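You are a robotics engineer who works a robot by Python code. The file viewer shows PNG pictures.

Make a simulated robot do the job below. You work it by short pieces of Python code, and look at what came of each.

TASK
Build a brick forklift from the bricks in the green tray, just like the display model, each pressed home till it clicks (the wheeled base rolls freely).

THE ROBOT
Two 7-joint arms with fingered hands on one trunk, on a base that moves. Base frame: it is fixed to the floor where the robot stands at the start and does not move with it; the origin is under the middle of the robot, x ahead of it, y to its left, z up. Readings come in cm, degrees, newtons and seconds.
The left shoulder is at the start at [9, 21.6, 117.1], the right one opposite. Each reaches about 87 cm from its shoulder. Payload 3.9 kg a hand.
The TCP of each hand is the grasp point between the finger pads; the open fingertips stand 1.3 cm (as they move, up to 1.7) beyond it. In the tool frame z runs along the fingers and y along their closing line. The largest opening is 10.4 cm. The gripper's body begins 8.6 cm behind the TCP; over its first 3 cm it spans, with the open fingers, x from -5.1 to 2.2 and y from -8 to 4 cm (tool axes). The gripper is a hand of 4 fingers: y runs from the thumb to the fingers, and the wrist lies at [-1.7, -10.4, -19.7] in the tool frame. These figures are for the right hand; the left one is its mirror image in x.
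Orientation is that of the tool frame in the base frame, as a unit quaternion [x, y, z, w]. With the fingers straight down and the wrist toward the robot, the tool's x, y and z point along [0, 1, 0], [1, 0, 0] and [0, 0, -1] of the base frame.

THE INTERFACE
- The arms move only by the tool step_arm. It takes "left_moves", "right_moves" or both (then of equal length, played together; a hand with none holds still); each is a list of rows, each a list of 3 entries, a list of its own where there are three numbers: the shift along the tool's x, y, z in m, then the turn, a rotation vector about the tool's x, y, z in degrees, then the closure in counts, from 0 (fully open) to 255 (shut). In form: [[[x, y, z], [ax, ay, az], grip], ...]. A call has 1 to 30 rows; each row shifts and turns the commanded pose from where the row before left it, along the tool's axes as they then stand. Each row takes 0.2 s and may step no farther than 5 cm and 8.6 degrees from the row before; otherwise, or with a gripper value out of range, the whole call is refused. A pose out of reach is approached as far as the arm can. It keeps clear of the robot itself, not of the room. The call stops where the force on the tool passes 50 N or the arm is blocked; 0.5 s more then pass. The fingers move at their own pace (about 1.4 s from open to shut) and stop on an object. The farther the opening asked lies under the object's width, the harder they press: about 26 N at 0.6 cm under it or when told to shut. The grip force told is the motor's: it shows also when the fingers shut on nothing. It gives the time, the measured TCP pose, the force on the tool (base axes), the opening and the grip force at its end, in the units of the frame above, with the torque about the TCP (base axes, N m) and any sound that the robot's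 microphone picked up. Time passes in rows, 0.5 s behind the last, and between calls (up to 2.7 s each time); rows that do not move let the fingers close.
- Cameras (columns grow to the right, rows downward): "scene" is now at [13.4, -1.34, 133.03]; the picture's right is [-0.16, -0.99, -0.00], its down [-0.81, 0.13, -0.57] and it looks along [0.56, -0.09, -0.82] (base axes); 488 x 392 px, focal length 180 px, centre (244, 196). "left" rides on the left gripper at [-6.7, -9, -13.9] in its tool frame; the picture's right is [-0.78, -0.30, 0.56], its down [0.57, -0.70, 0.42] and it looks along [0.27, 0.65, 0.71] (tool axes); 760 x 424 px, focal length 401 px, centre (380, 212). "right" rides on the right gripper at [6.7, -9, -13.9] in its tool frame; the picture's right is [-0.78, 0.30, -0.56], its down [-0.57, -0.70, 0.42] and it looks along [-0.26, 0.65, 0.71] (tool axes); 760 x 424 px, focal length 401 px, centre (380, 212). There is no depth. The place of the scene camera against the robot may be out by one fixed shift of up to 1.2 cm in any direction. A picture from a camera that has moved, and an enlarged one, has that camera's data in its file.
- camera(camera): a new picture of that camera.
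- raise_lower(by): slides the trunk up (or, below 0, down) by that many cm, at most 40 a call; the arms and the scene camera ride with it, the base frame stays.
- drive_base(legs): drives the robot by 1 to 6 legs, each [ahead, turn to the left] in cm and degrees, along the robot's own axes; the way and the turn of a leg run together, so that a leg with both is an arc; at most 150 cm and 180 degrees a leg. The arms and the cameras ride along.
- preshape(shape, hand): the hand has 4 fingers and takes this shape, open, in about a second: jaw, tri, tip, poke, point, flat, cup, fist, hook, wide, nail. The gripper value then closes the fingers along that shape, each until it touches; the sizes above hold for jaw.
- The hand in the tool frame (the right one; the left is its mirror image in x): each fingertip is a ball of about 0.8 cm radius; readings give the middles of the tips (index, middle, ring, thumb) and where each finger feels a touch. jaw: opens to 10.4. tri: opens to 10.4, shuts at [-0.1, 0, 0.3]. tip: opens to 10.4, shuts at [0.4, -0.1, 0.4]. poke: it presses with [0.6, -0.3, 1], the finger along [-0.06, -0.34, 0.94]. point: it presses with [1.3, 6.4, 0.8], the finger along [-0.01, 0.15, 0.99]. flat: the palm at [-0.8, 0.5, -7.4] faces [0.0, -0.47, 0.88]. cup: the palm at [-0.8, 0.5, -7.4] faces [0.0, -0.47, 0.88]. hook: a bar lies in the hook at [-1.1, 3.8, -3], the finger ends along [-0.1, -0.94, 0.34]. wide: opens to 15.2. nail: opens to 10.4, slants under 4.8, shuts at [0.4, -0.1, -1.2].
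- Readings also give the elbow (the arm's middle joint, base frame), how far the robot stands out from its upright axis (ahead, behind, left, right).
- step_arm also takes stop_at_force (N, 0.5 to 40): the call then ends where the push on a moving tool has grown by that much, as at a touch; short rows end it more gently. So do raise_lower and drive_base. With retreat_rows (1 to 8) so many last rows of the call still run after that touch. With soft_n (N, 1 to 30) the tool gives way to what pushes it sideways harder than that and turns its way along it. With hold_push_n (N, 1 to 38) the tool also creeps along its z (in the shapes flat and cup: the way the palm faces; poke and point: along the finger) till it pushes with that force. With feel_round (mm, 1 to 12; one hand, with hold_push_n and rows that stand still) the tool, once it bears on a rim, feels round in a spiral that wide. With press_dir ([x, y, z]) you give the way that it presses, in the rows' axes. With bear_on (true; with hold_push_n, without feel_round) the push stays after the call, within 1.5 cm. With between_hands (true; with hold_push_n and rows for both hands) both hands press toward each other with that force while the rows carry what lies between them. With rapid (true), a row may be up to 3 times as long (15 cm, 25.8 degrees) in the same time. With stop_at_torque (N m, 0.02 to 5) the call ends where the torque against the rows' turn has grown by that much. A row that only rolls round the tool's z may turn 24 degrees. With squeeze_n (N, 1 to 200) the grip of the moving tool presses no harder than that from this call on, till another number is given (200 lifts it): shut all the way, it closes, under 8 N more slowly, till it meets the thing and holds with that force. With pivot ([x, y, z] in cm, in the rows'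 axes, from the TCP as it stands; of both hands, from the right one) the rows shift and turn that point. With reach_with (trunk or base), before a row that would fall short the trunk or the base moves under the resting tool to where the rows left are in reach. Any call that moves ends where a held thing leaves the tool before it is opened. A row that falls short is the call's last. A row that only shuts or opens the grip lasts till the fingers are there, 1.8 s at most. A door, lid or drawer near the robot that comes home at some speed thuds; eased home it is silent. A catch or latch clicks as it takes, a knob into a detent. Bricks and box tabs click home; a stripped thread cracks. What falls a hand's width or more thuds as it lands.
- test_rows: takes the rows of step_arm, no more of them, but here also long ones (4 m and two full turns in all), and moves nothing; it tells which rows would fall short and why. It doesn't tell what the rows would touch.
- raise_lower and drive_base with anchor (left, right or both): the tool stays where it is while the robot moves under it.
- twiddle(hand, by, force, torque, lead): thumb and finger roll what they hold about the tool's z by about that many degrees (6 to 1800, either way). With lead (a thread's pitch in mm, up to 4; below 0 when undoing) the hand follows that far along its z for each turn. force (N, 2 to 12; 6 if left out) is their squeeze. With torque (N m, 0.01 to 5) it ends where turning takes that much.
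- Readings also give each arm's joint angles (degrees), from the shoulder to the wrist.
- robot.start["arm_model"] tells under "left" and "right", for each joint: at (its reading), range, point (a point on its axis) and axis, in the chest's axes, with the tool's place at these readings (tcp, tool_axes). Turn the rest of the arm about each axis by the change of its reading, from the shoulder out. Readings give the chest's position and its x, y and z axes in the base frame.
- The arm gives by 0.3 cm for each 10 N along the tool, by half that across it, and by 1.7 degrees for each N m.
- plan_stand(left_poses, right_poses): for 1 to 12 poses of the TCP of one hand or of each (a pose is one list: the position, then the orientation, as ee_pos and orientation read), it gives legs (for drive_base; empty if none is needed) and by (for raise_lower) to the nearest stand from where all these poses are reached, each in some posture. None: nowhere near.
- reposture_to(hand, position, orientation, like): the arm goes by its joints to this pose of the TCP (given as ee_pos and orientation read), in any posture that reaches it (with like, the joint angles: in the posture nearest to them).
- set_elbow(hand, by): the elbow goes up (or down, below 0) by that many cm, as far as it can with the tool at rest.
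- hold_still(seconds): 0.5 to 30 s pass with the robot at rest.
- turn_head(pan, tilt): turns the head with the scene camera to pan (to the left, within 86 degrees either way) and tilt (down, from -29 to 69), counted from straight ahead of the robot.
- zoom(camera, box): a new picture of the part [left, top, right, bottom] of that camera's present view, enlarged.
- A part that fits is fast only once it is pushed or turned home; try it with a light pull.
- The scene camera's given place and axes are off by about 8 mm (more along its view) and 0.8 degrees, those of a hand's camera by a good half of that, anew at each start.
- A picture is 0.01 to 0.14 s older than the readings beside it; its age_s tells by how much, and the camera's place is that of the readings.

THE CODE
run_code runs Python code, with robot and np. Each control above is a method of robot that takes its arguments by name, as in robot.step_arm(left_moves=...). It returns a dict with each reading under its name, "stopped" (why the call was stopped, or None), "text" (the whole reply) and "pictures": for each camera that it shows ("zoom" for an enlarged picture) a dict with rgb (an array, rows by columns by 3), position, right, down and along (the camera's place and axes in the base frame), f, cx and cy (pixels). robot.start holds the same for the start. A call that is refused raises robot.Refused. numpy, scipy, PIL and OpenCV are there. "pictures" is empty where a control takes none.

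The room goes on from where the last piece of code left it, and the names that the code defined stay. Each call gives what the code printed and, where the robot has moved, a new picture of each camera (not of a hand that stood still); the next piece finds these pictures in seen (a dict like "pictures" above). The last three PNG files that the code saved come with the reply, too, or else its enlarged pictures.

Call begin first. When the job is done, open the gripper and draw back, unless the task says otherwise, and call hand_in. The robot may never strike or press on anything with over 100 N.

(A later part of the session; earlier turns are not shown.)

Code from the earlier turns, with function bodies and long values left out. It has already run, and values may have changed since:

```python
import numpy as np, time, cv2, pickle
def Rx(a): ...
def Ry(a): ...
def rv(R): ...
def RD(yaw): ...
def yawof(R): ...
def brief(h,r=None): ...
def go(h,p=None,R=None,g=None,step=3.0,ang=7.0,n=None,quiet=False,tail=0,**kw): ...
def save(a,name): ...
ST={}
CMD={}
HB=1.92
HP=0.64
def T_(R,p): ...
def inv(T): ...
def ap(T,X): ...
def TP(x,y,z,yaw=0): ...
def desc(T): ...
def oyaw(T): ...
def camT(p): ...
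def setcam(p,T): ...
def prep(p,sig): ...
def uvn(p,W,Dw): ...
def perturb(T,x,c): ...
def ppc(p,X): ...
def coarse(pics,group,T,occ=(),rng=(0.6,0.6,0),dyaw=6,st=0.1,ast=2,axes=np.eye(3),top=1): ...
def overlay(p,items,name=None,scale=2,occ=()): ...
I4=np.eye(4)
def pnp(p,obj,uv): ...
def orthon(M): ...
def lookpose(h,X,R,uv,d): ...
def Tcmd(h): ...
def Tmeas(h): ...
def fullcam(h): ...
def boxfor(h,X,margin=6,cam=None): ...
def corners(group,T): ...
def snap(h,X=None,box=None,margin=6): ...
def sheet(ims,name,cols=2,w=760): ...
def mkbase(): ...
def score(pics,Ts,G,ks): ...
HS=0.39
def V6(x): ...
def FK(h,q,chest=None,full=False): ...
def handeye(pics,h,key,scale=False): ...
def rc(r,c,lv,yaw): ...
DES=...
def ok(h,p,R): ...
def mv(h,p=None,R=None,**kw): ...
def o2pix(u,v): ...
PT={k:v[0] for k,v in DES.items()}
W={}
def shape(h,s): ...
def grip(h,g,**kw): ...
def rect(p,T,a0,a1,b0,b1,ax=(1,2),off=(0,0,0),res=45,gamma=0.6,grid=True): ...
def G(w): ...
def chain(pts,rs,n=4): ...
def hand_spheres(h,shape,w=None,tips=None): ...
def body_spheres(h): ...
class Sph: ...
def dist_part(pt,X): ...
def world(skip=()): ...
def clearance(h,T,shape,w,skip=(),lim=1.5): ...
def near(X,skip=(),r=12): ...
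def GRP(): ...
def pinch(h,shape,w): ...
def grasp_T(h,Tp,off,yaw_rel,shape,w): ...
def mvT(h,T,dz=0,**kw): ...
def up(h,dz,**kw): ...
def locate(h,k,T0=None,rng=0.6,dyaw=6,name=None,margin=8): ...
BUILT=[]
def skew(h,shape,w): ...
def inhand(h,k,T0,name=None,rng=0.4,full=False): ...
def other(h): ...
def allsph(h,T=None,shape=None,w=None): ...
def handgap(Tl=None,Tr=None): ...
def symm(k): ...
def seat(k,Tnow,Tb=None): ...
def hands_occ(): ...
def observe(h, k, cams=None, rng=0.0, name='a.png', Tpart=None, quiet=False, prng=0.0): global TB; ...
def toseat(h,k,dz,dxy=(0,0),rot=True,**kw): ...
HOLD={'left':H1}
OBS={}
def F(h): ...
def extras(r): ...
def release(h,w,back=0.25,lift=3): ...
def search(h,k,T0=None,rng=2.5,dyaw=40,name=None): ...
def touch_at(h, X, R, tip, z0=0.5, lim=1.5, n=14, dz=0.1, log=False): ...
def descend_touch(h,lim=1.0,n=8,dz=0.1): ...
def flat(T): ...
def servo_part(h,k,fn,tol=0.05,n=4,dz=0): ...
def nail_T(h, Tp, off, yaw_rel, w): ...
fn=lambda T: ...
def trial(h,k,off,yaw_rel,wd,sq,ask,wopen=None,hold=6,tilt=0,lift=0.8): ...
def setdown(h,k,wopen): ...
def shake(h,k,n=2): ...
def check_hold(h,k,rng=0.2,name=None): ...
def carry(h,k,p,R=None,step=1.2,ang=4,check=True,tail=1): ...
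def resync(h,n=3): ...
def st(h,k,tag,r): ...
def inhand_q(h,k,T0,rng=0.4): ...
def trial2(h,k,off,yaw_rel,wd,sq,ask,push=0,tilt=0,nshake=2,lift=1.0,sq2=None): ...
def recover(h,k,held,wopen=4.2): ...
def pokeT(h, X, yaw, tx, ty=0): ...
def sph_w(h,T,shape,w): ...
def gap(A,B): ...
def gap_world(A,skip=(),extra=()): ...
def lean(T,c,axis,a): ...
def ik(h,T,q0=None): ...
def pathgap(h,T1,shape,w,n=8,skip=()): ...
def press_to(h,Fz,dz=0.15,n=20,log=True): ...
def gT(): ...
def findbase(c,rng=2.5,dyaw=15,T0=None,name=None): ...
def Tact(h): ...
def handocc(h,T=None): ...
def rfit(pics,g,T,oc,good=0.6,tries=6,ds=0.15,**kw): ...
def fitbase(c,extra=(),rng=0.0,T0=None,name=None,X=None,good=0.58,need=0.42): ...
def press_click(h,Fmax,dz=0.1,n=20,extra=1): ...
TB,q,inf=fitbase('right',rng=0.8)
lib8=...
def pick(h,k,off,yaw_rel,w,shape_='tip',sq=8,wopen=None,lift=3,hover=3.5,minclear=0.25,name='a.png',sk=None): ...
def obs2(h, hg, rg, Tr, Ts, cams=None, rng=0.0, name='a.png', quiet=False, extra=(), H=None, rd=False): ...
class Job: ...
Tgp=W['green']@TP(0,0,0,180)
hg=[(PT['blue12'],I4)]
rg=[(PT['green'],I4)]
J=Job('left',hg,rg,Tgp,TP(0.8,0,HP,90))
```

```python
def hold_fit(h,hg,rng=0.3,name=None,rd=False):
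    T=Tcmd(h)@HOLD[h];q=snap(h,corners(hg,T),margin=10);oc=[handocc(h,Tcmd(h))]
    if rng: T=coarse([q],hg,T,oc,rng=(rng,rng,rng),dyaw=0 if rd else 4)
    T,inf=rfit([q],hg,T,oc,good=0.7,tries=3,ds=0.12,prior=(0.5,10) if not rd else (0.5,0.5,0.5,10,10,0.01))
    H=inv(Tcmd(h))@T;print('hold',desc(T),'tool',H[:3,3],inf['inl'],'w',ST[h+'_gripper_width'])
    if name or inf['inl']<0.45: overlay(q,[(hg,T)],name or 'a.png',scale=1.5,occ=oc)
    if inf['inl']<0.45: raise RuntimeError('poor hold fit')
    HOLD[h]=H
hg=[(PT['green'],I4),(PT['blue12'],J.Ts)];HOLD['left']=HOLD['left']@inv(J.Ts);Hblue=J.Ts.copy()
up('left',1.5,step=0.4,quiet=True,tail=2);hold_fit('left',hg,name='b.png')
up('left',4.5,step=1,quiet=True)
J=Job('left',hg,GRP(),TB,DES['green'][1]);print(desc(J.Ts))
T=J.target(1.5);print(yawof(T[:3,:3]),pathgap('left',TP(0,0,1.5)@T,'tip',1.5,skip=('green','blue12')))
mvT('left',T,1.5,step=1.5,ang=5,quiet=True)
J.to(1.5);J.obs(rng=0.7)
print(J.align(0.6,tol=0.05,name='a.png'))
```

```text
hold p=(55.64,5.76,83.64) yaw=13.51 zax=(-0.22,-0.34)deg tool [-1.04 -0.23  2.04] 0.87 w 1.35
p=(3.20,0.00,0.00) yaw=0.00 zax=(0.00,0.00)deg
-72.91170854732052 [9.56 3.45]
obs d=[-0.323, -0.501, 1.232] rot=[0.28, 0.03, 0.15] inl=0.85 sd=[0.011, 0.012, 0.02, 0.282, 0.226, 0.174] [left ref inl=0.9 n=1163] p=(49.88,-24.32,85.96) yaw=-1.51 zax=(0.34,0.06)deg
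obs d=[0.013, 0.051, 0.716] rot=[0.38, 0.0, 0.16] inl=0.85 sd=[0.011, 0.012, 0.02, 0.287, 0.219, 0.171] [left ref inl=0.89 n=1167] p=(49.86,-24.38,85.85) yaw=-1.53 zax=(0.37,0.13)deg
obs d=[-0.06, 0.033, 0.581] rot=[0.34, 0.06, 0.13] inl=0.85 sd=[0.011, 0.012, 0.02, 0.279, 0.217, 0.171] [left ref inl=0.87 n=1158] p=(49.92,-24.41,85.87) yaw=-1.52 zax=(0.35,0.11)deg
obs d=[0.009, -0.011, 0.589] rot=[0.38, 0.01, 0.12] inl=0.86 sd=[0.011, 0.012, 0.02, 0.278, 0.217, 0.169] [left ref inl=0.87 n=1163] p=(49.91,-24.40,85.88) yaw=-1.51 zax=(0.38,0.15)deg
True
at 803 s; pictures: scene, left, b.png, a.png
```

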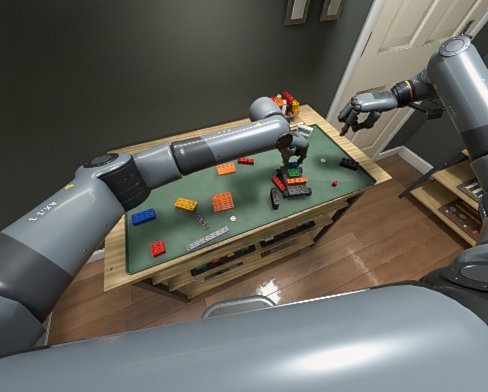

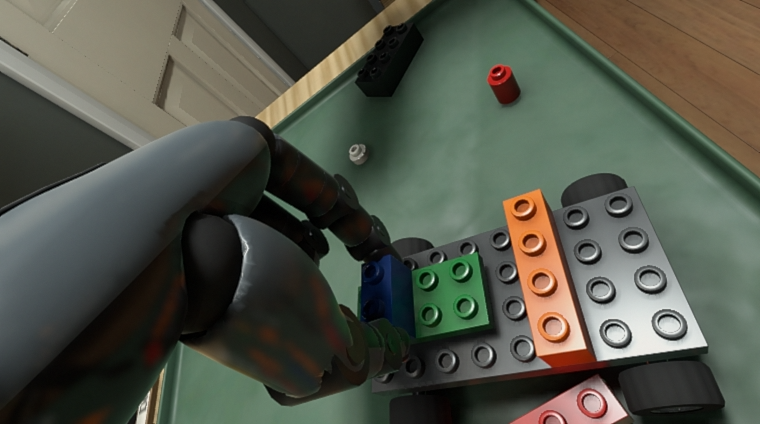

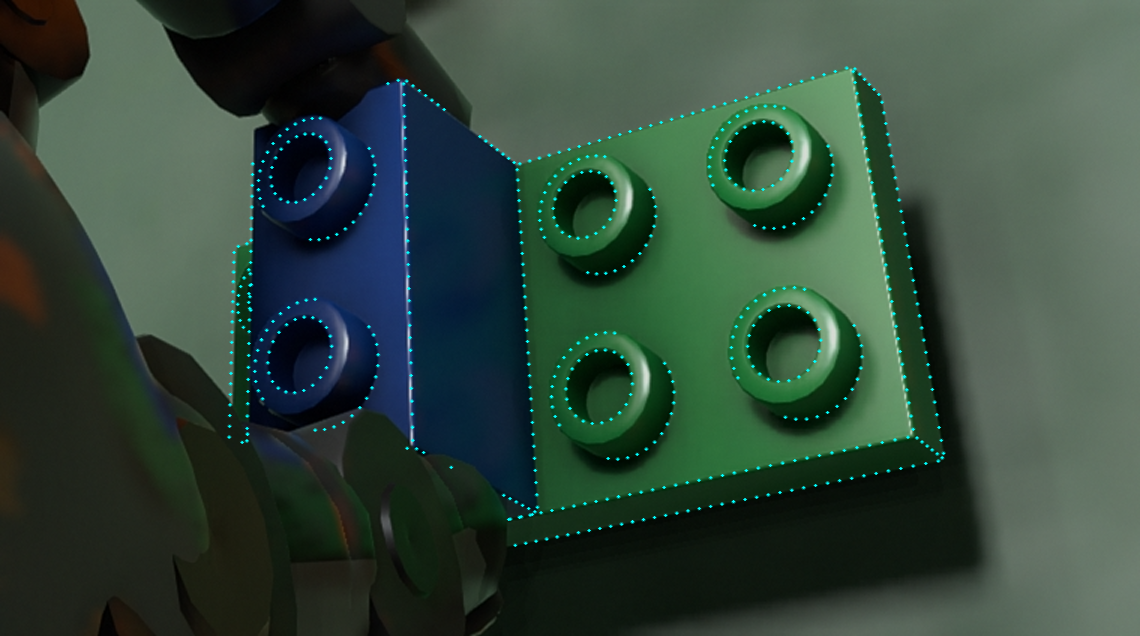

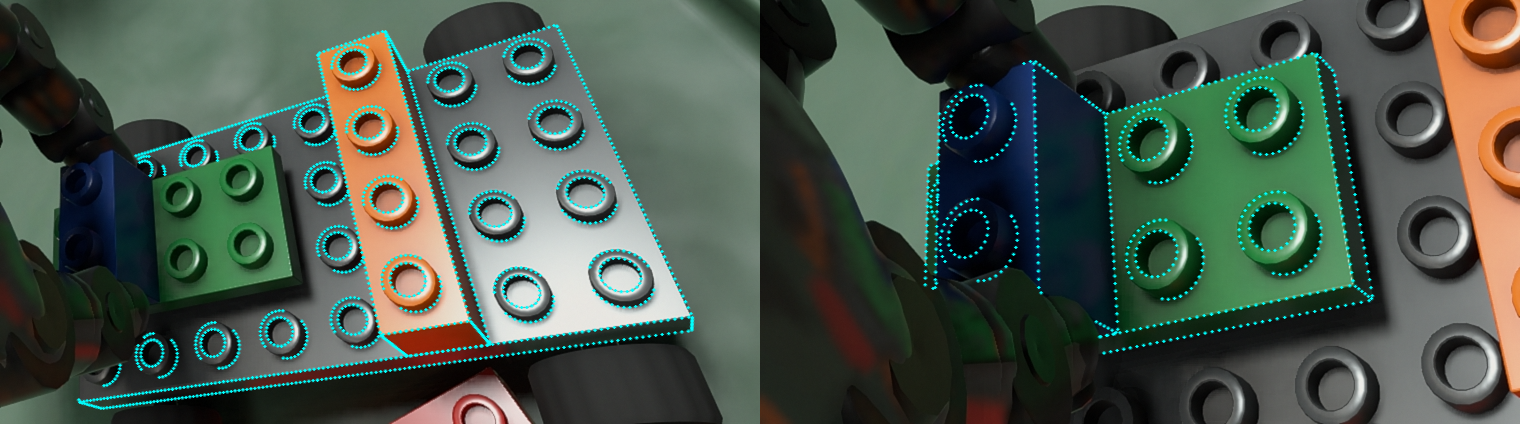

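```python
c=press_click('left',18,n=18)
J.obs(name='a.png');print(ST['left_gripper_width'],ST['left_fingertips'][::3],HOLD['left'][:3,3])
```

```text
Fz [-0.2, -0.2, 0.1, 1.8, 3.8, 5.7, 6.1, 7.7, 9.1, 9.3, 11.2, 11.7, 11.9, 11.3, 11.5, 12.6, 14.4, 16.2] last F [-0.02  1.81 16.23] M [0.13, 0.07, -0.01] []
obs d=[-0.001, -0.001, 0.295] rot=[0.74, 0.59, -0.1] inl=0.83 sd=[0.012, 0.013, 0.02, 0.286, 0.233, 0.182] [left ref inl=0.86 n=1140] p=(49.91,-24.33,84.91) yaw=-1.76 zax=(0.59,-0.03)deg
1.32 [[-0.72, 1.67, 0.51], [0.31, -1.7, 0.29]] [-1.04 -0.27  1.54]
at 820 s; pictures: scene, left, a.png
```

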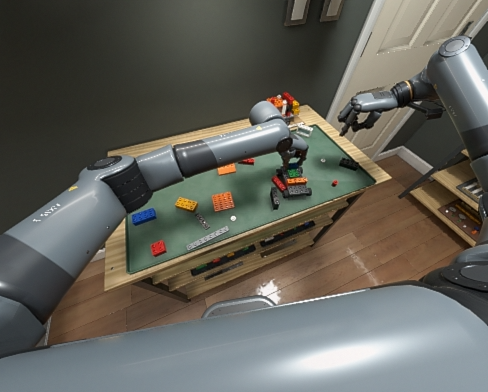

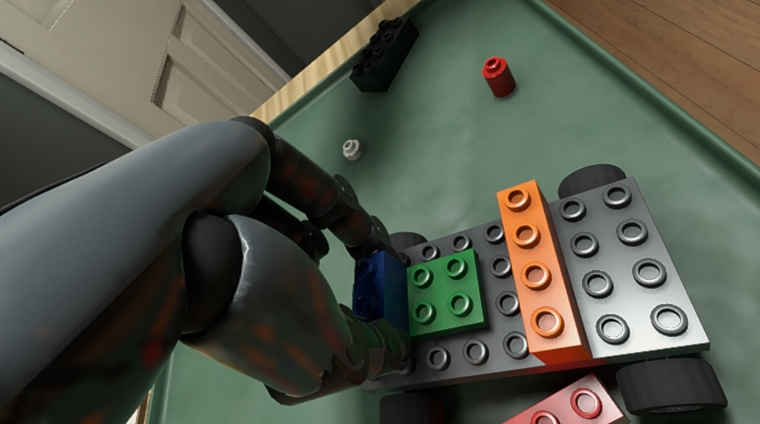

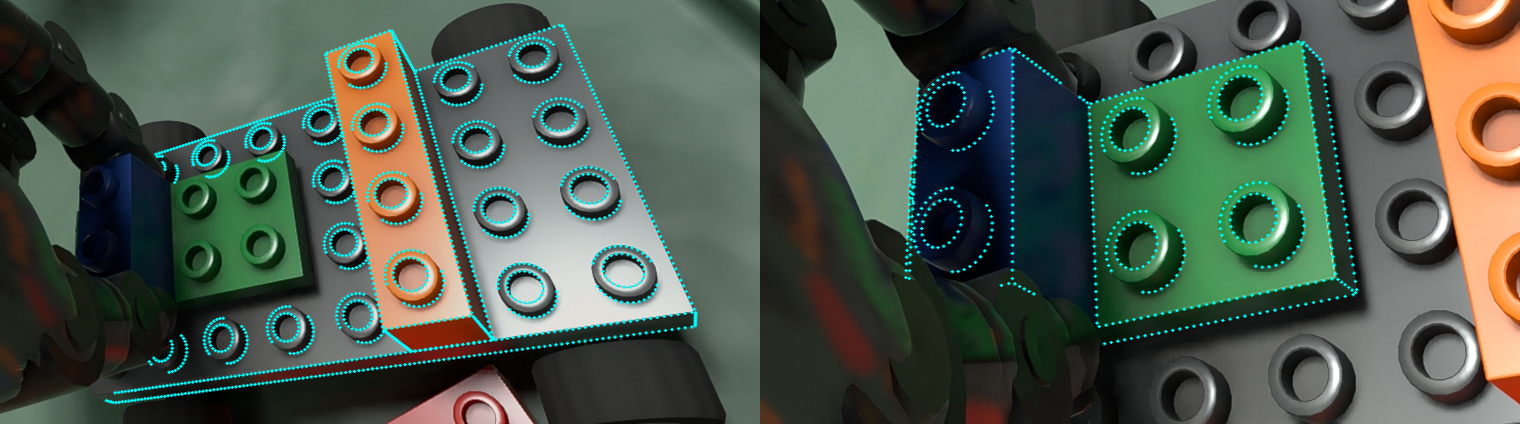

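```python
up('left',0.45,step=0.15,quiet=True);grip('left',G(4.4),quiet=True,tail=2);up('left',3.5,step=0.8,quiet=True,tail=2)
d,a,Tb=obs2('left',hg,GRP(),TP(0,0,0.7)@J.Tr,J.Ts,H=inv(Tcmd('left'))@TP(0,0,0.7)@J.Tr@TP(0,0,0.3)@J.Ts,rng=0.4);TB=Tb
def pokeT(h,X,yaw,tx,ty=0):
    s=1 if h=='right' else -1
    R=RD(yaw)@Rx(-tx)@Ry(ty*s);return T_(R,np.asarray(X,float)+[0,0,0.8]-R@np.array([0.65*s,0.0,0.25]))
_hs=hand_spheres
def hand_spheres(h,shape,w=None,tips=None):
    if shape=='poke':
        o=np.array(chain([[0.65,0,0.25],[0.7,0.7,-1.4],[0.8,2.0,-3.6],[1,3,-7.8]],[0.8,0.85,0.9,1.0])+chain([[-1.1,-0.3,-4.6],[-1.1,0.1,-3.3],[-1.1,2.8,-3.3],[-1.1,3,-7.8]],[0.8,0.85,0.9,1.0])+chain([[-3,-0.7,-5.4],[-3,-0.3,-4.2],[-3,2.4,-4.2],[-3.2,3,-7.8]],[0.8,0.85,0.9,1.0])+chain([[0.75,-0.4,-4.0],[1.2,-2.2,-2.6],[0.8,-4,-5],[0.3,-2.8,-8.5]],[0.85,0.95,1.3,2.0]))
        o[:,0]*=1 if h=='right' else -1;return o
    return _hs(h,shape,w,tips)
def plan_pair(hp,Tgfn,shp,w,hh,Xs,yaws,leans=(0,),extra=(),txs=(10,20,35),tys=(-30,-15,0,15),top=8):
    out=[]
    for la in leans:
        A=sph_w(hp,Tgfn(la),shp,w)
        for X in Xs:
            for yaw in yaws:
                for tx in txs:
                    for ty in tys:
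                        T=pokeT(hh,ap(flat(TB),X),yaw,tx,ty);B=sph_w(hh,T,'poke',0)
                        out.append((round(gap(A,B),1),round(gap_world(B[3:],extra=extra),1),la,X,yaw,tx,ty))
    out=[o for o in out if o[1]>0.15];out.sort(key=lambda o:-min(o[0],2.0)+0.01*(abs(o[2])+abs(o[6])+abs(o[5]-20)));n=0
    for o in out:
        q,e,m=ik(hh,pokeT(hh,ap(flat(TB),o[3]),*o[4:]))
        if e<0.1 and m>10: print(o,round(m),q.round());n+=1
        if n>=top: break
def gblue(la):
    Tp=flat(TB)@DES['green'][1]@Hblue
    return lean(grasp_T('left',Tp,[0,0,1.4],14,'tip',3.14),ap(Tp,[0,0,1.4]),TB[:3,1],la)
print(yawof(gblue(0)[:3,:3]))
ex=[(PT['green'],TB@DES['green'][1]),(PT['blue12'],TB@DES['green'][1]@Hblue)]
plan_pair('left',gblue,'tip',4.3,'right',[(1.6,0,HP+0.1),(0.8,0,HP+0.3)],(20,40,60,80,100),leans=(0,15,25),extra=ex)
```

```text
obs d=[-0.001, 0.003, 0.291] rot=[0.8, 0.67, -0.03] inl=0.91 sd=[0.01, 0.01, 0.02, 0.215, 0.187, 0.139] [left ref inl=0.89 n=1171] p=(50.00,-24.34,85.77) yaw=-1.75 zax=(0.33,0.09)deg
-77.75355191453974
(2.0, 0.4, 25, (0.8, 0, 0.94), 20, 20, 0) 16 [ 10.  98. -46. 128. -12. -19.  96.]
(2.1, 0.2, 15, (0.8, 0, 0.94), 40, 20, -15) 16 [ -2.  92. -33. 128.  -3. -15.  64.]
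(2.5, 0.2, 25, (0.8, 0, 0.94), 40, 20, -15) 16 [ -2.  92. -33. 128.  -3. -15.  64.]
(2.4, 0.2, 25, (0.8, 0, 0.94), 60, 20, -15) 16 [ -9.  68.  -4. 128.  83. -37. -37.]
(2.2, 0.6, 25, (0.8, 0, 0.94), 80, 20, -15) 28 [  1.  55.   1. 116. 101. -64. -65.]
(1.9, 0.2, 15, (0.8, 0, 0.94), 60, 20, -15) 16 [ -9.  68.  -4. 128.  83. -37. -37.]
(2.3, 0.6, 15, (0.8, 0, 0.94), 100, 20, -30) 33 [  2.  52.   4. 111. 108. -71. -90.]
(1.9, 0.4, 15, (1.6, 0, 0.74), 80, 20, -30) 20 [ -8.  52.   3. 124.  91. -51. -71.]
at 825 s; pictures: scene, left, a.png
```

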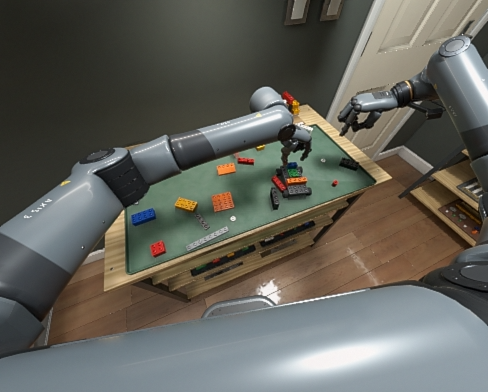

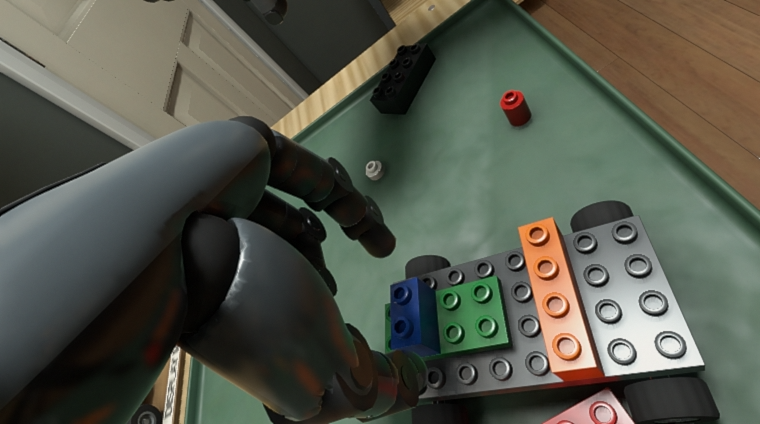

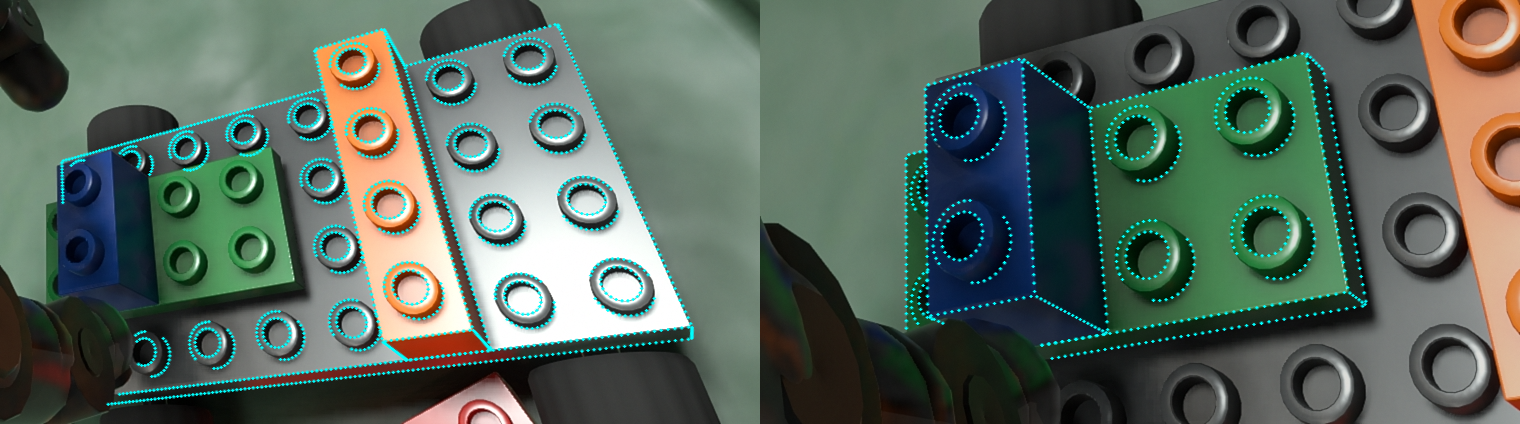

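```python
mv('left',CMD['left'][0]+[3,9,3],quiet=True)
BUILT.append('green')
EXT=[(PT['blue12'],TB@DES['green'][1]@Hblue)]
def poke_go(h,X,yaw,tx,ty,hover=3.5,extra=()):
    global TB
    T=pokeT(h,ap(flat(TB),X),yaw,tx,ty);T1=TP(0,0,hover)@T
    g_=pathgap(h,T1,'poke',0);print('path',g_);assert g_[0]>0.3 and g_[1]>0.3
    mvT(h,T1,quiet=True,tail=2,step=2)
    Tb,q,inf=fitbase(h,extra=extra,rng=0.7,name='a.png',need=0.35);print(desc(Tb),inf['inl'])
    T=pokeT(h,ap(flat(Tb),X),yaw,tx,ty);g_=pathgap(h,T,'poke',0);print('path',g_);assert g_[0]>0.2
    r=mvT(h,T,0.5,step=0.8,quiet=True,tail=1,stop_at_force=3);assert not r['stopped']
    return Tb
TB=poke_go('right',(1.6,0,HP+0.3+0.1),85,20,-25,extra=EXT)
c=press_click('right',21,dz=0.15,n=22)
brief('right');print(ST['right_fingertips'])
```

```text
path [4.81 3.56]
p=(49.82,-24.75,85.82) yaw=-1.63 zax=(0.27,-0.28)deg 0.67
path [4.88 0.1 ]
Fz [-0.2, -0.3, -0.3, 1.6, 4.6, 6.3, 7.9, 8.7, 10.9, 13.1, 15.2, 18.6, 20.6, 24.1] last F [ 0.01 -4.33 24.15] M [0.09, 0.09, -0.05] []
right t=843.8 p=[ 52.01 -24.77  87.72] yaw=85.3 err=[0.12 0.24 1.19] rerr=[ 0.05 -1.02 -0.1 ] F=[-0.7, -4.6, 23.9] M=[0.09, 0.09, -0.05] w=0.0 gf=0.0
[[0.68, -0.08, 0.33], [-1.07, -0.26, -4.66], [-2.99, -0.75, -5.45], [0.52, -0.41, -4.02]]
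at 844 s; pictures: scene, right, left, a.png
```

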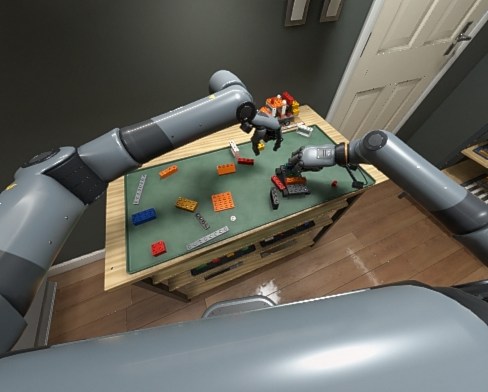

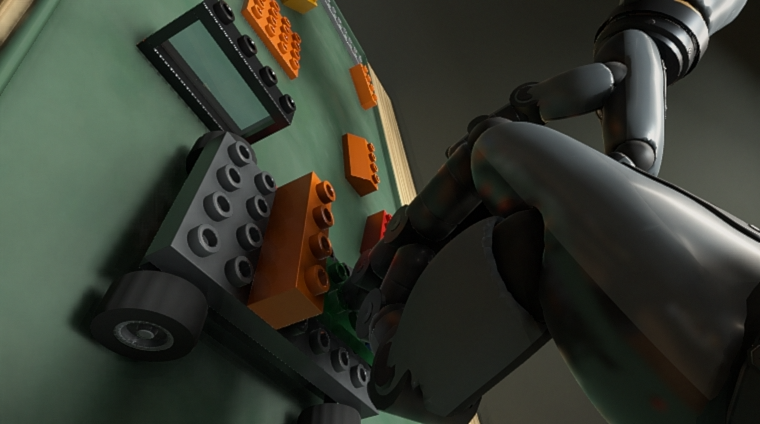

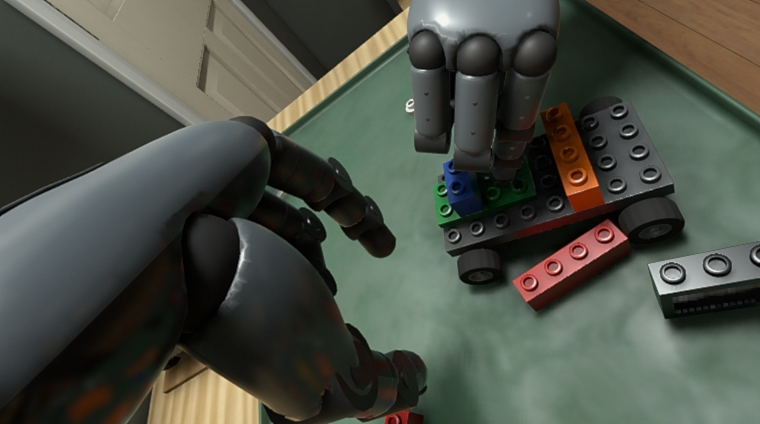

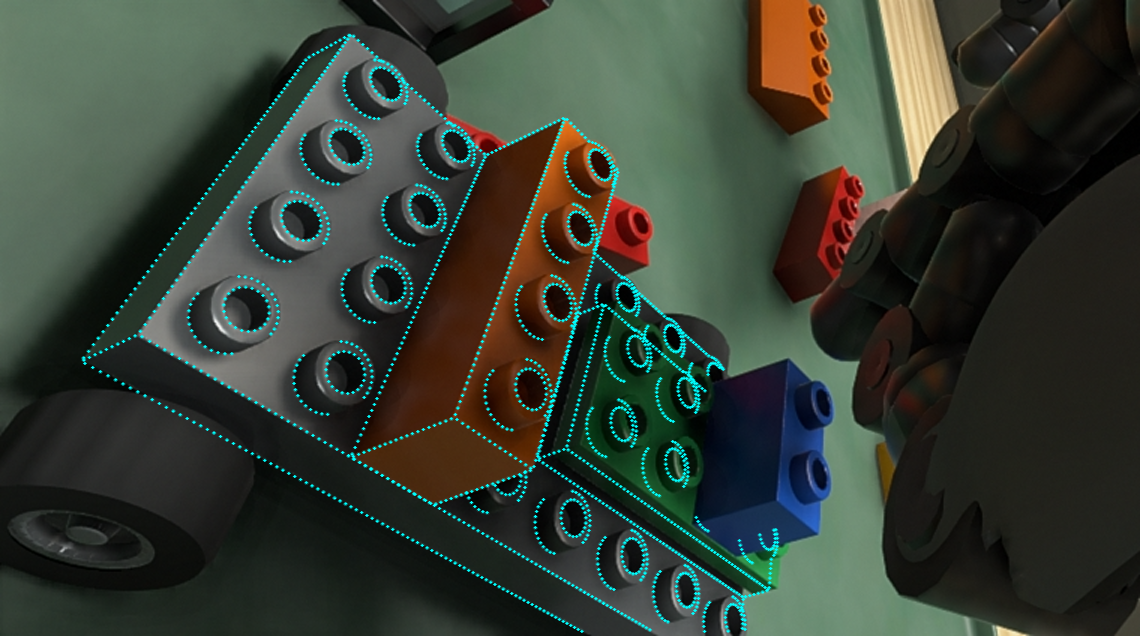

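```python
BUILT.remove('green')
def obs_free(c,hg,Ts,Tr=None,dz=0.15,rg=None,name='a.png',rng=0.6,cams=None,rd=False):
    Tr=TB if Tr is None else Tr;rg=GRP() if rg is None else rg
    T=Tcmd(c)@inv(Tact(c))@Tr
    oc=[handocc(c,Tcmd(c)),handocc(other(c),Tcmd(c)@inv(Tact(c))@Tact(other(c)))]+[(a,T@TP(0,0,dz)@Ts@b) for a,b in hg]
    q=snap(c,corners(rg,T),margin=8);T=coarse([q],rg,T,oc,rng=(rng,rng,0),dyaw=2,ast=1);T,inf=rfit([q],rg,T,oc,good=0.58,tries=4,prior=(2,3))
    return obs2(c,hg,rg,T,Ts,H=inv(Tcmd(c))@T@TP(0,0,dz)@Ts,name=name,cams=cams,rd=rd)
d,a,TB=obs_free('left',hg,J.Ts)
save(cv2.resize(OBS['pics'][0]['rgb'],None,fx=2,fy=2,interpolation=cv2.INTER_CUBIC),'b.png')
```

```text
obs d=[0.002, 0.005, 0.23] rot=[-3.07, -2.72, 0.19] inl=0.77 sd=[0.009, 0.02, 0.027, 0.242, 0.165, 0.14] [left ref inl=0.79 n=1073] p=(50.49,-24.40,85.77) yaw=-1.81 zax=(0.59,0.24)deg
at 844 s; pictures: a.png, b.png
```

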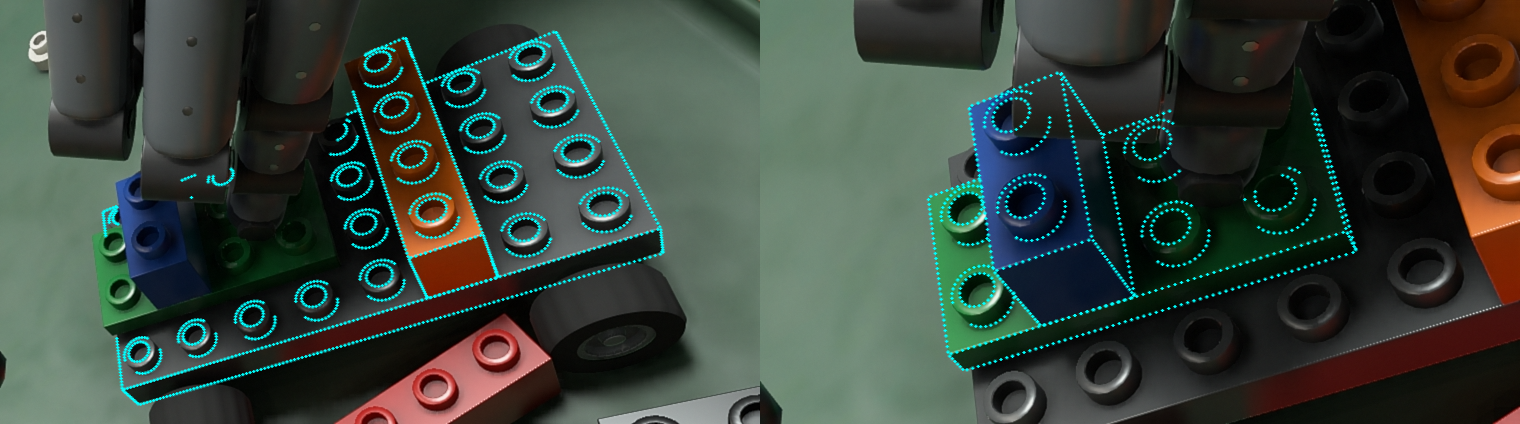

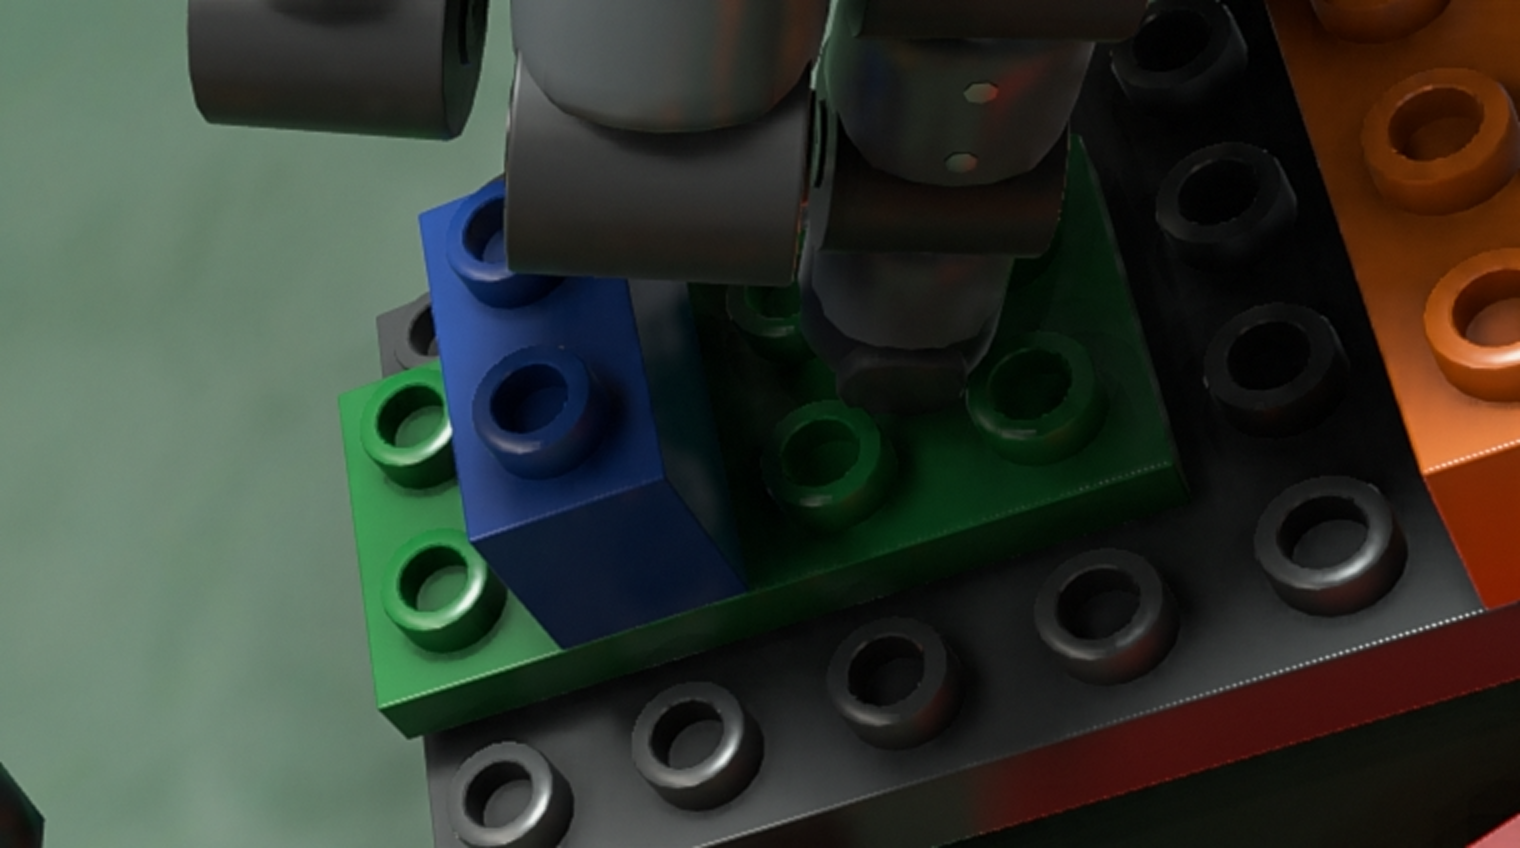

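```python
def pokeT(h,X,yaw,tx,ty=0):
    s=1 if h=='right' else -1
    R=RD(yaw)@Rx(-tx)@Ry(ty*s);return T_(R,np.asarray(X,float)-R@np.array([0.62*s,0.2,1.24]))
def unload(h,lift=3):
    up(h,max(0.3,0.055*F(h)[2]),step=0.15,quiet=True,tail=1);r=up(h,lift,step=0.8,quiet=True,tail=1)
unload('right',4)
EXT=[(PT['blue12'],TB@TP(0,0,0.25)@DES['green'][1]@Hblue),(PT['green'],TB@TP(0,0,0.25)@DES['green'][1])]
TB=poke_go('right',(3.9,-0.1,HP+HB+0.3),88,10,0,extra=EXT,hover=2.5)
c=press_click('right',22,dz=0.15,n=22)
d,a,Tb=obs_free('left',hg,J.Ts,rng=0.8)
```

```text
path [2.11 3.86]
p=(49.93,-24.66,85.81) yaw=-1.47 zax=(0.08,-0.34)deg 0.84
path [2.18 2.69]
Fz [0.4, -0.0, 0.8, 2.3, 4.0, 5.7, 8.6, 10.1, 13.6, 14.3, 16.1, 18.8, 20.2, 22.0] last F [-0.49 -4.4  22.03] M [0.01, 0.15, 0.04] []
obs d=[-0.001, -0.009, 0.026] rot=[0.01, 0.83, -0.1] inl=0.84 sd=[0.008, 0.021, 0.027, 0.226, 0.181, 0.141] [left ref inl=0.81 n=1168] p=(50.23,-24.38,85.76) yaw=-1.67 zax=(0.63,0.21)deg
at 864 s; pictures: scene, right, a.png
```

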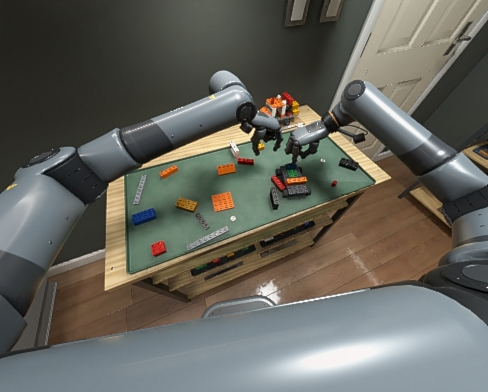

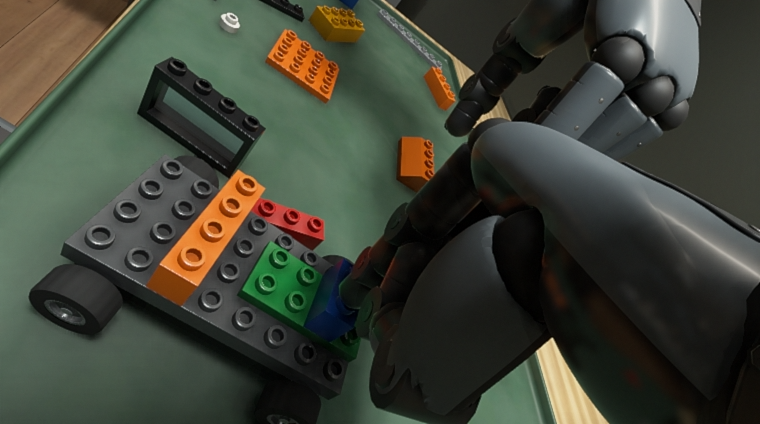

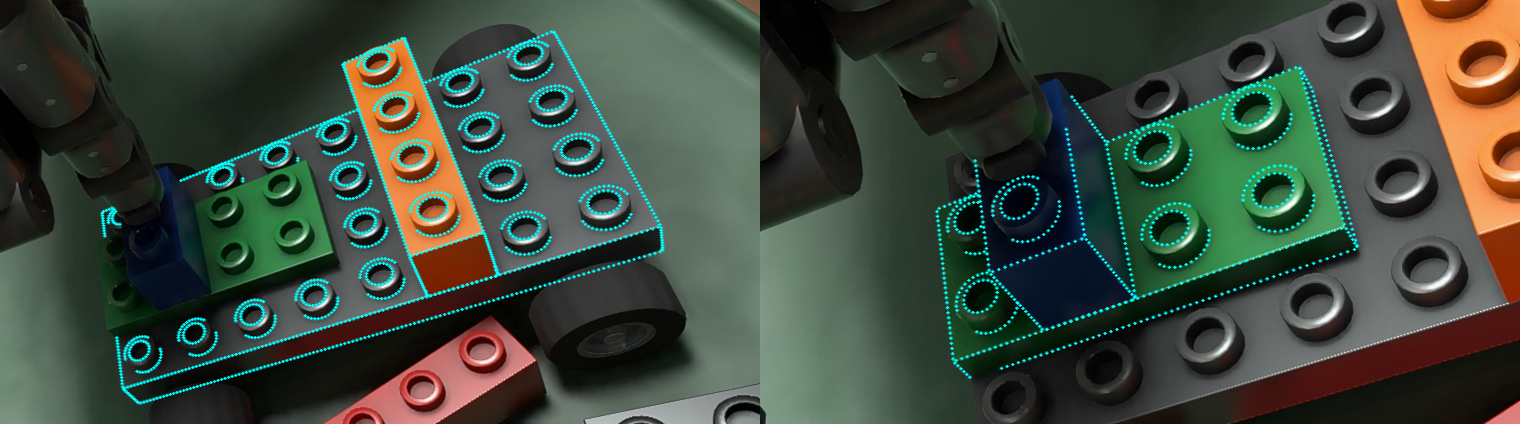

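```python
unload('right',3.5)
EXT=[(PT['blue12'],TB@DES['green'][1]@Hblue),(PT['green'],TB@DES['green'][1])]
TB=poke_go('right',(1.3,0,HP+0.1),85,15,-25,extra=EXT,hover=3.5)
c=press_click('right',20,dz=0.15,n=22)
d,a,Tb=obs_free('left',hg,J.Ts,rng=0.8,dz=0)
```

```text
path [2.7 3.1]
p=(49.56,-24.42,85.76) yaw=-1.21 zax=(0.12,0.00)deg 0.76
path [5.56 0.11]
Fz [0.4, 1.4, 4.2, 4.3, 6.2, 8.3, 11.5] last F [-0.07 -1.36 11.48] M [0.01, 0.03, 0.02] [(5, {'heard': 'click'})]
obs d=[0.0, -0.001, 0.02] rot=[0.09, 0.08, -0.13] inl=0.8 sd=[0.01, 0.021, 0.028, 0.231, 0.161, 0.143] [left ref inl=0.73 n=967] p=(50.31,-24.38,85.82) yaw=-1.46 zax=(0.27,0.39)deg
at 878 s; pictures: scene, right, a.png
```

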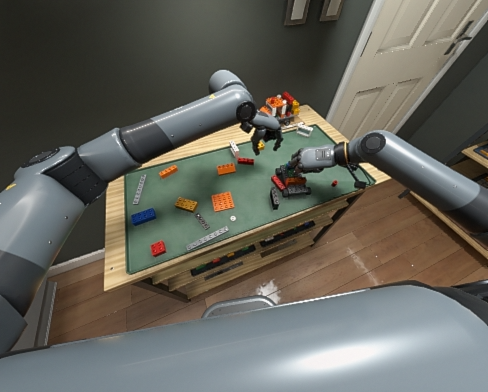

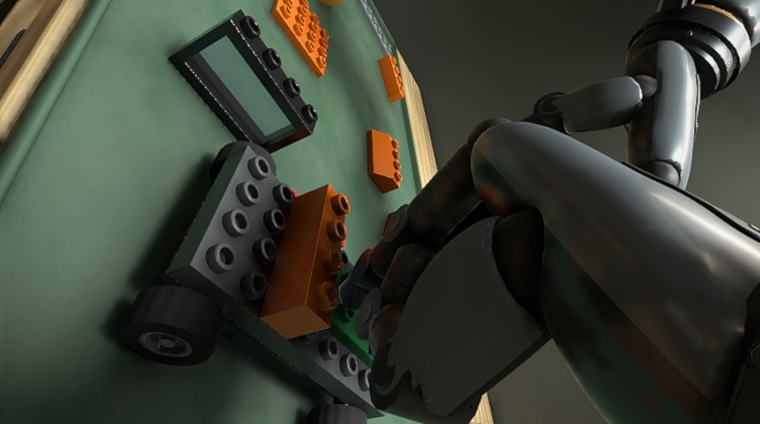

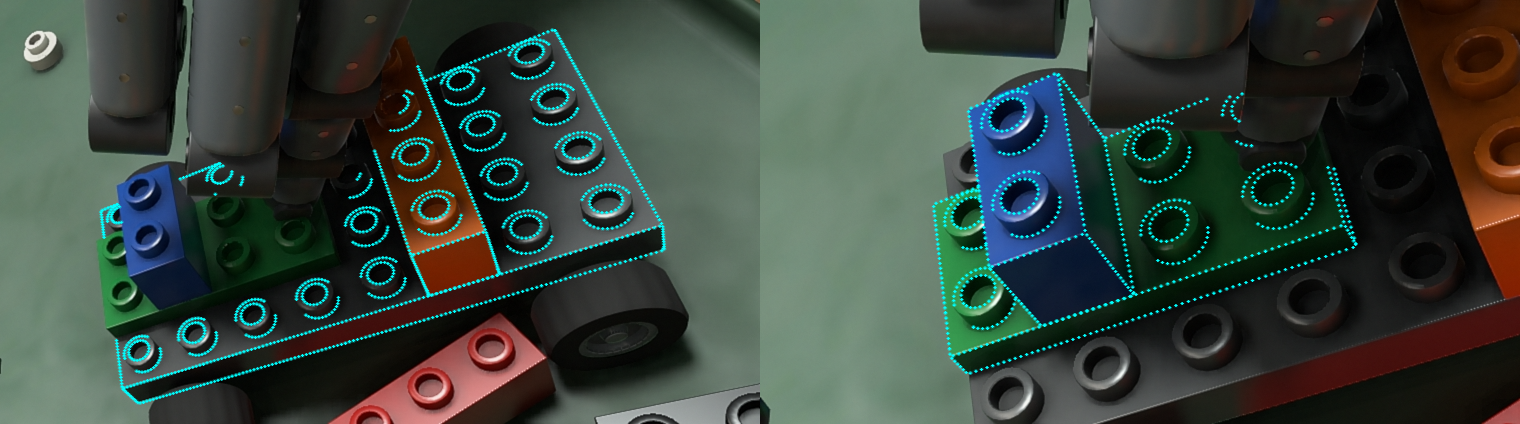

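```python
BUILT.append('green');TB=Tb
def fitgrp(c,g,T,rng=0.5,name=None,need=0.42):
    dT=Tcmd(c)@inv(Tact(c));oc=[handocc(c,Tcmd(c)),handocc(other(c),dT@Tact(other(c)))]
    q=snap(c,corners(g,T),margin=8)
    if rng: T=coarse([q],g,T,oc,rng=(rng,rng,0),dyaw=2,ast=1)
    T,inf=rfit([q],g,T,oc,good=0.58,tries=4,prior=(2,3));print('fit',c,desc(T),inf['inl'],inf['n'])
    if name or inf['inl']<need: overlay(q,[(g,T)],name or 'a.png',scale=1.5,occ=oc)
    if inf['inl']<need: raise RuntimeError('poor fit')
    return T
def allsph(h,T=None,shape=None,w=None):
    S=np.r_[hand_spheres(h,ST[h+'_shape'],tips=ST[h+'_fingertips']) if shape is None else hand_spheres(h,shape,w),body_spheres(h)]
    return np.c_[ap(Tact(h) if T is None else T,S[:,:3]),S[:,3]]
resync('left')
Hh=DES['green'][1]@Hblue;g2=GRP()+[(PT['blue12'],Hh)]
TB=fitgrp('left',g2,TB,rng=0.7)
Tl=gblue(25);T2=TP(*(-Tl[:3,2]*3+[0,0,0.5]))@Tl
g_=pathgap('left',TP(2,3,0)@T2,'tip',4.3);print(g_);assert g_[0]>0.8
mvT('left',TP(2,3,0)@T2,step=1.5,ang=5,quiet=True,g=G(4.3))
g_=pathgap('left',T2,'tip',4.3);print(g_);assert g_[0]>0.8
mvT('left',T2,step=1,quiet=True,tail=2)
TB=fitgrp('left',g2,TB,rng=0.7,name='a.png');Tl=gblue(25);print(pathgap('left',Tl,'tip',4.3))
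```

```text
resync left [-0.12 -0.28 -0.1 ] [ 0.17 -0.39 -0.25]
fit left p=(50.10,-24.45,85.65) yaw=-1.74 zax=(-0.10,0.20)deg 0.76 1464
[4.01 3.55]
NOT OK left [ 57.92 -21.57  91.04] left hand would fall short: row 6 (row 6: the arm is stretched; short by 0.9 cm and 4.0 degrees; no clear posture reaches the last pose from here; it does with the base 10.0 cm ahead and 0.0 to the left; it does with the tool turn
Traceback (most recent call last):
  File "code78", line 19, in <module>
    mvT('left',TP(2,3,0)@T2,step=1.5,ang=5,quiet=True,g=G(4.3))
    ~~~^^^^^^^^^^^^^^^^^^^^^^^^^^^^^^^^^^^^^^^^^^^^^^^^^^^^^^^^
  File "code18", line 8, in mv
    if not ok(h,p,R): raise RuntimeError('unreachable')
                      ^^^^^^^^^^^^^^^^^^^^^^^^^^^^^^^^^
RuntimeError: unreachable
at 881 s; pictures: scene, left, 948_zoom.png
```

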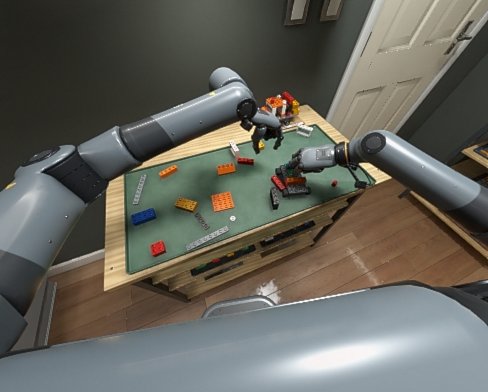

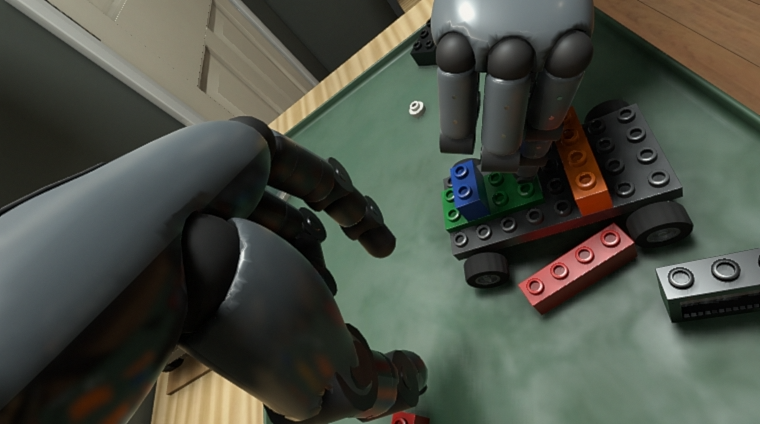

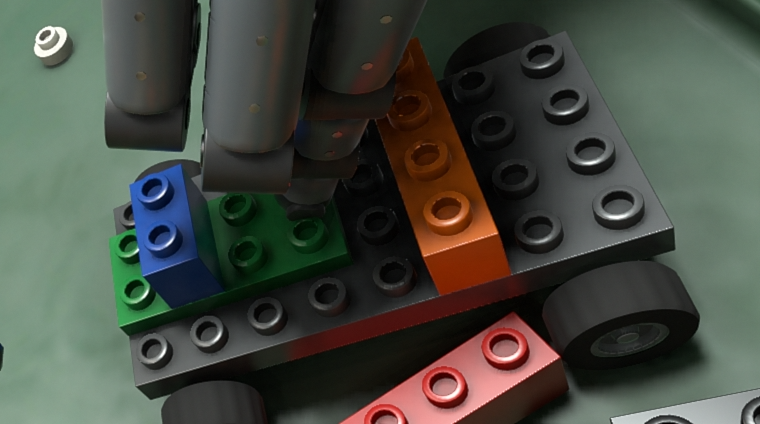

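```python
B=allsph('right')
for la in (10,15,20):
    Tl=gblue(la);T2=TP(*(-Tl[:3,2]*3+[0,0,0.3]))@Tl
    print(la,round(gap(sph_w('left',Tl,'tip',4.3),B),2),round(gap(sph_w('left',T2,'tip',4.3),B),2),ok('left',Tl[:3,3],Tl[:3,:3]),ok('left',T2[:3,3],T2[:3,:3]),ik('left',T2))
print(ap(inv(TB),B[:,:3]).round(1)[[0,4,8,12,13,17,21,25,26,30,34,38]])
```

```text
10 2.04 1.82 True True (array([ 83.99,   5.38, -66.84,  58.37,  94.48, -59.14, -11.56]), 0.002167705215188174, 28.38423492206629)
15 2.46 2.07 True True (array([ 85.44,   0.63, -63.81,  47.41,  99.41, -63.71, -17.15]), 0.004372921756482526, 23.63240841274282)
20 2.76 2.32 True True (array([ 88.78,  -9.32, -54.18,  26.75,  98.78, -70.98, -26.25]), 0.051147921891929446, 13.678967749810505)
[[ 0.3 -0.4  1.1]
 [-0.4 -0.   2.7]
 [-1.4  0.8  4.9]
 [-3.4  0.9  8.8]
 [-0.3 -2.   6. ]
 [ 0.3 -1.3  4.9]
 [ 0.5  1.3  5.6]
 [-1.5  0.5  9.6]
 [ 1.1 -2.8  7.3]
 [ 1.6 -2.2  6.4]
 [ 1.8  0.4  7.1]
 [ 0.4  0.2 10.5]]
at 881 s; pictures: scene
```

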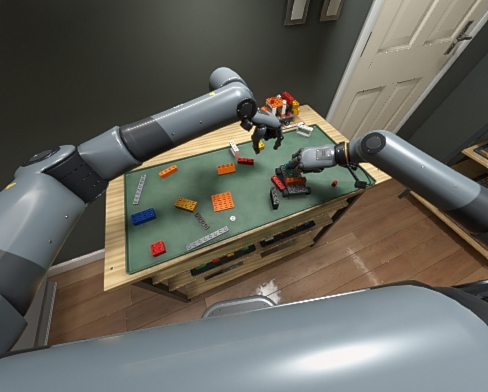

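```python
Tl=gblue(15);T2=TP(*(-Tl[:3,2]*3+[0,0,0.3]))@Tl
g_=pathgap('left',TP(0,4,0)@T2,'tip',4.3);print(g_);assert g_[0]>0.8
mvT('left',TP(0,4,0)@T2,step=1.5,ang=5,quiet=True,g=G(4.3))
g_=pathgap('left',T2,'tip',4.3);print(g_);assert g_[0]>0.8
mvT('left',T2,step=1,quiet=True,tail=2)
TB=fitgrp('left',g2,TB,rng=0.7,name='a.png');Tl=gblue(15);print(pathgap('left',Tl,'tip',4.3))
r=mvT('left',Tl,step=0.6,tail=2,stop_at_force=3,quiet=True);assert not r['stopped']
TB=fitgrp('left',g2,TB,rng=0.3)
mvT('left',gblue(15),tail=1,quiet=True)
r=grip('left',255,squeeze_n=7,tail=4)
HOLD['left']=inv(Tcmd('left'))@TB@Hh
def pull_off(h,Fmax=8,n=16):
    L=[];hd=[]
    for i in range(n):
        r=up(h,0.1,tail=3,quiet=True);L.append(round(float(F(h)[2]),1))
        if extras(r): hd.append((i,extras(r)))
        if F(h)[2]<-Fmax or r['stopped']: break
        if hd and F(h)[2]>-0.7: break
    print(L,hd,'other F',F(other(h)))
pull_off('left')
```

```text
[1.92 3.32]
[2.03 3.31]
fit left p=(50.26,-24.45,85.90) yaw=-1.99 zax=(0.06,-0.17)deg 0.83 1098
[2.29 0.78]
fit left p=(50.26,-24.48,85.78) yaw=-2.17 zax=(0.04,-0.18)deg 0.81 1109
left t=889.0 p=[ 54.61 -24.63  87.85] yaw=-78.3 err=[-0.17 -0.04 -0.19] rerr=[-0.01  0.08  0.28] F=[-0.2, -1.0, -0.4] M=[0.03, 0.02, 0.05] w=2.53 gf=6.9 {'left_mean force': [-0.23, -0.46, -0.1], 'left_touch': [[-0.75, 1.37, 0.36], None, None, [-0.12, -1.76, 0.24]], 'right_mean force': [-0.05, -4.5, 12.4], 'right_touch': [[0.7, 0.1, 0.83], None, None, None], "left joints allow a turn about the tool's z of": [10.0, -90.0]}
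[-2.1, -4.3, -4.3, -4.6, -0.0] [(1, {'heard': 'pop'})] other F [-0.17 -3.93 12.25]
at 895 s; pictures: scene, left, a.png
```

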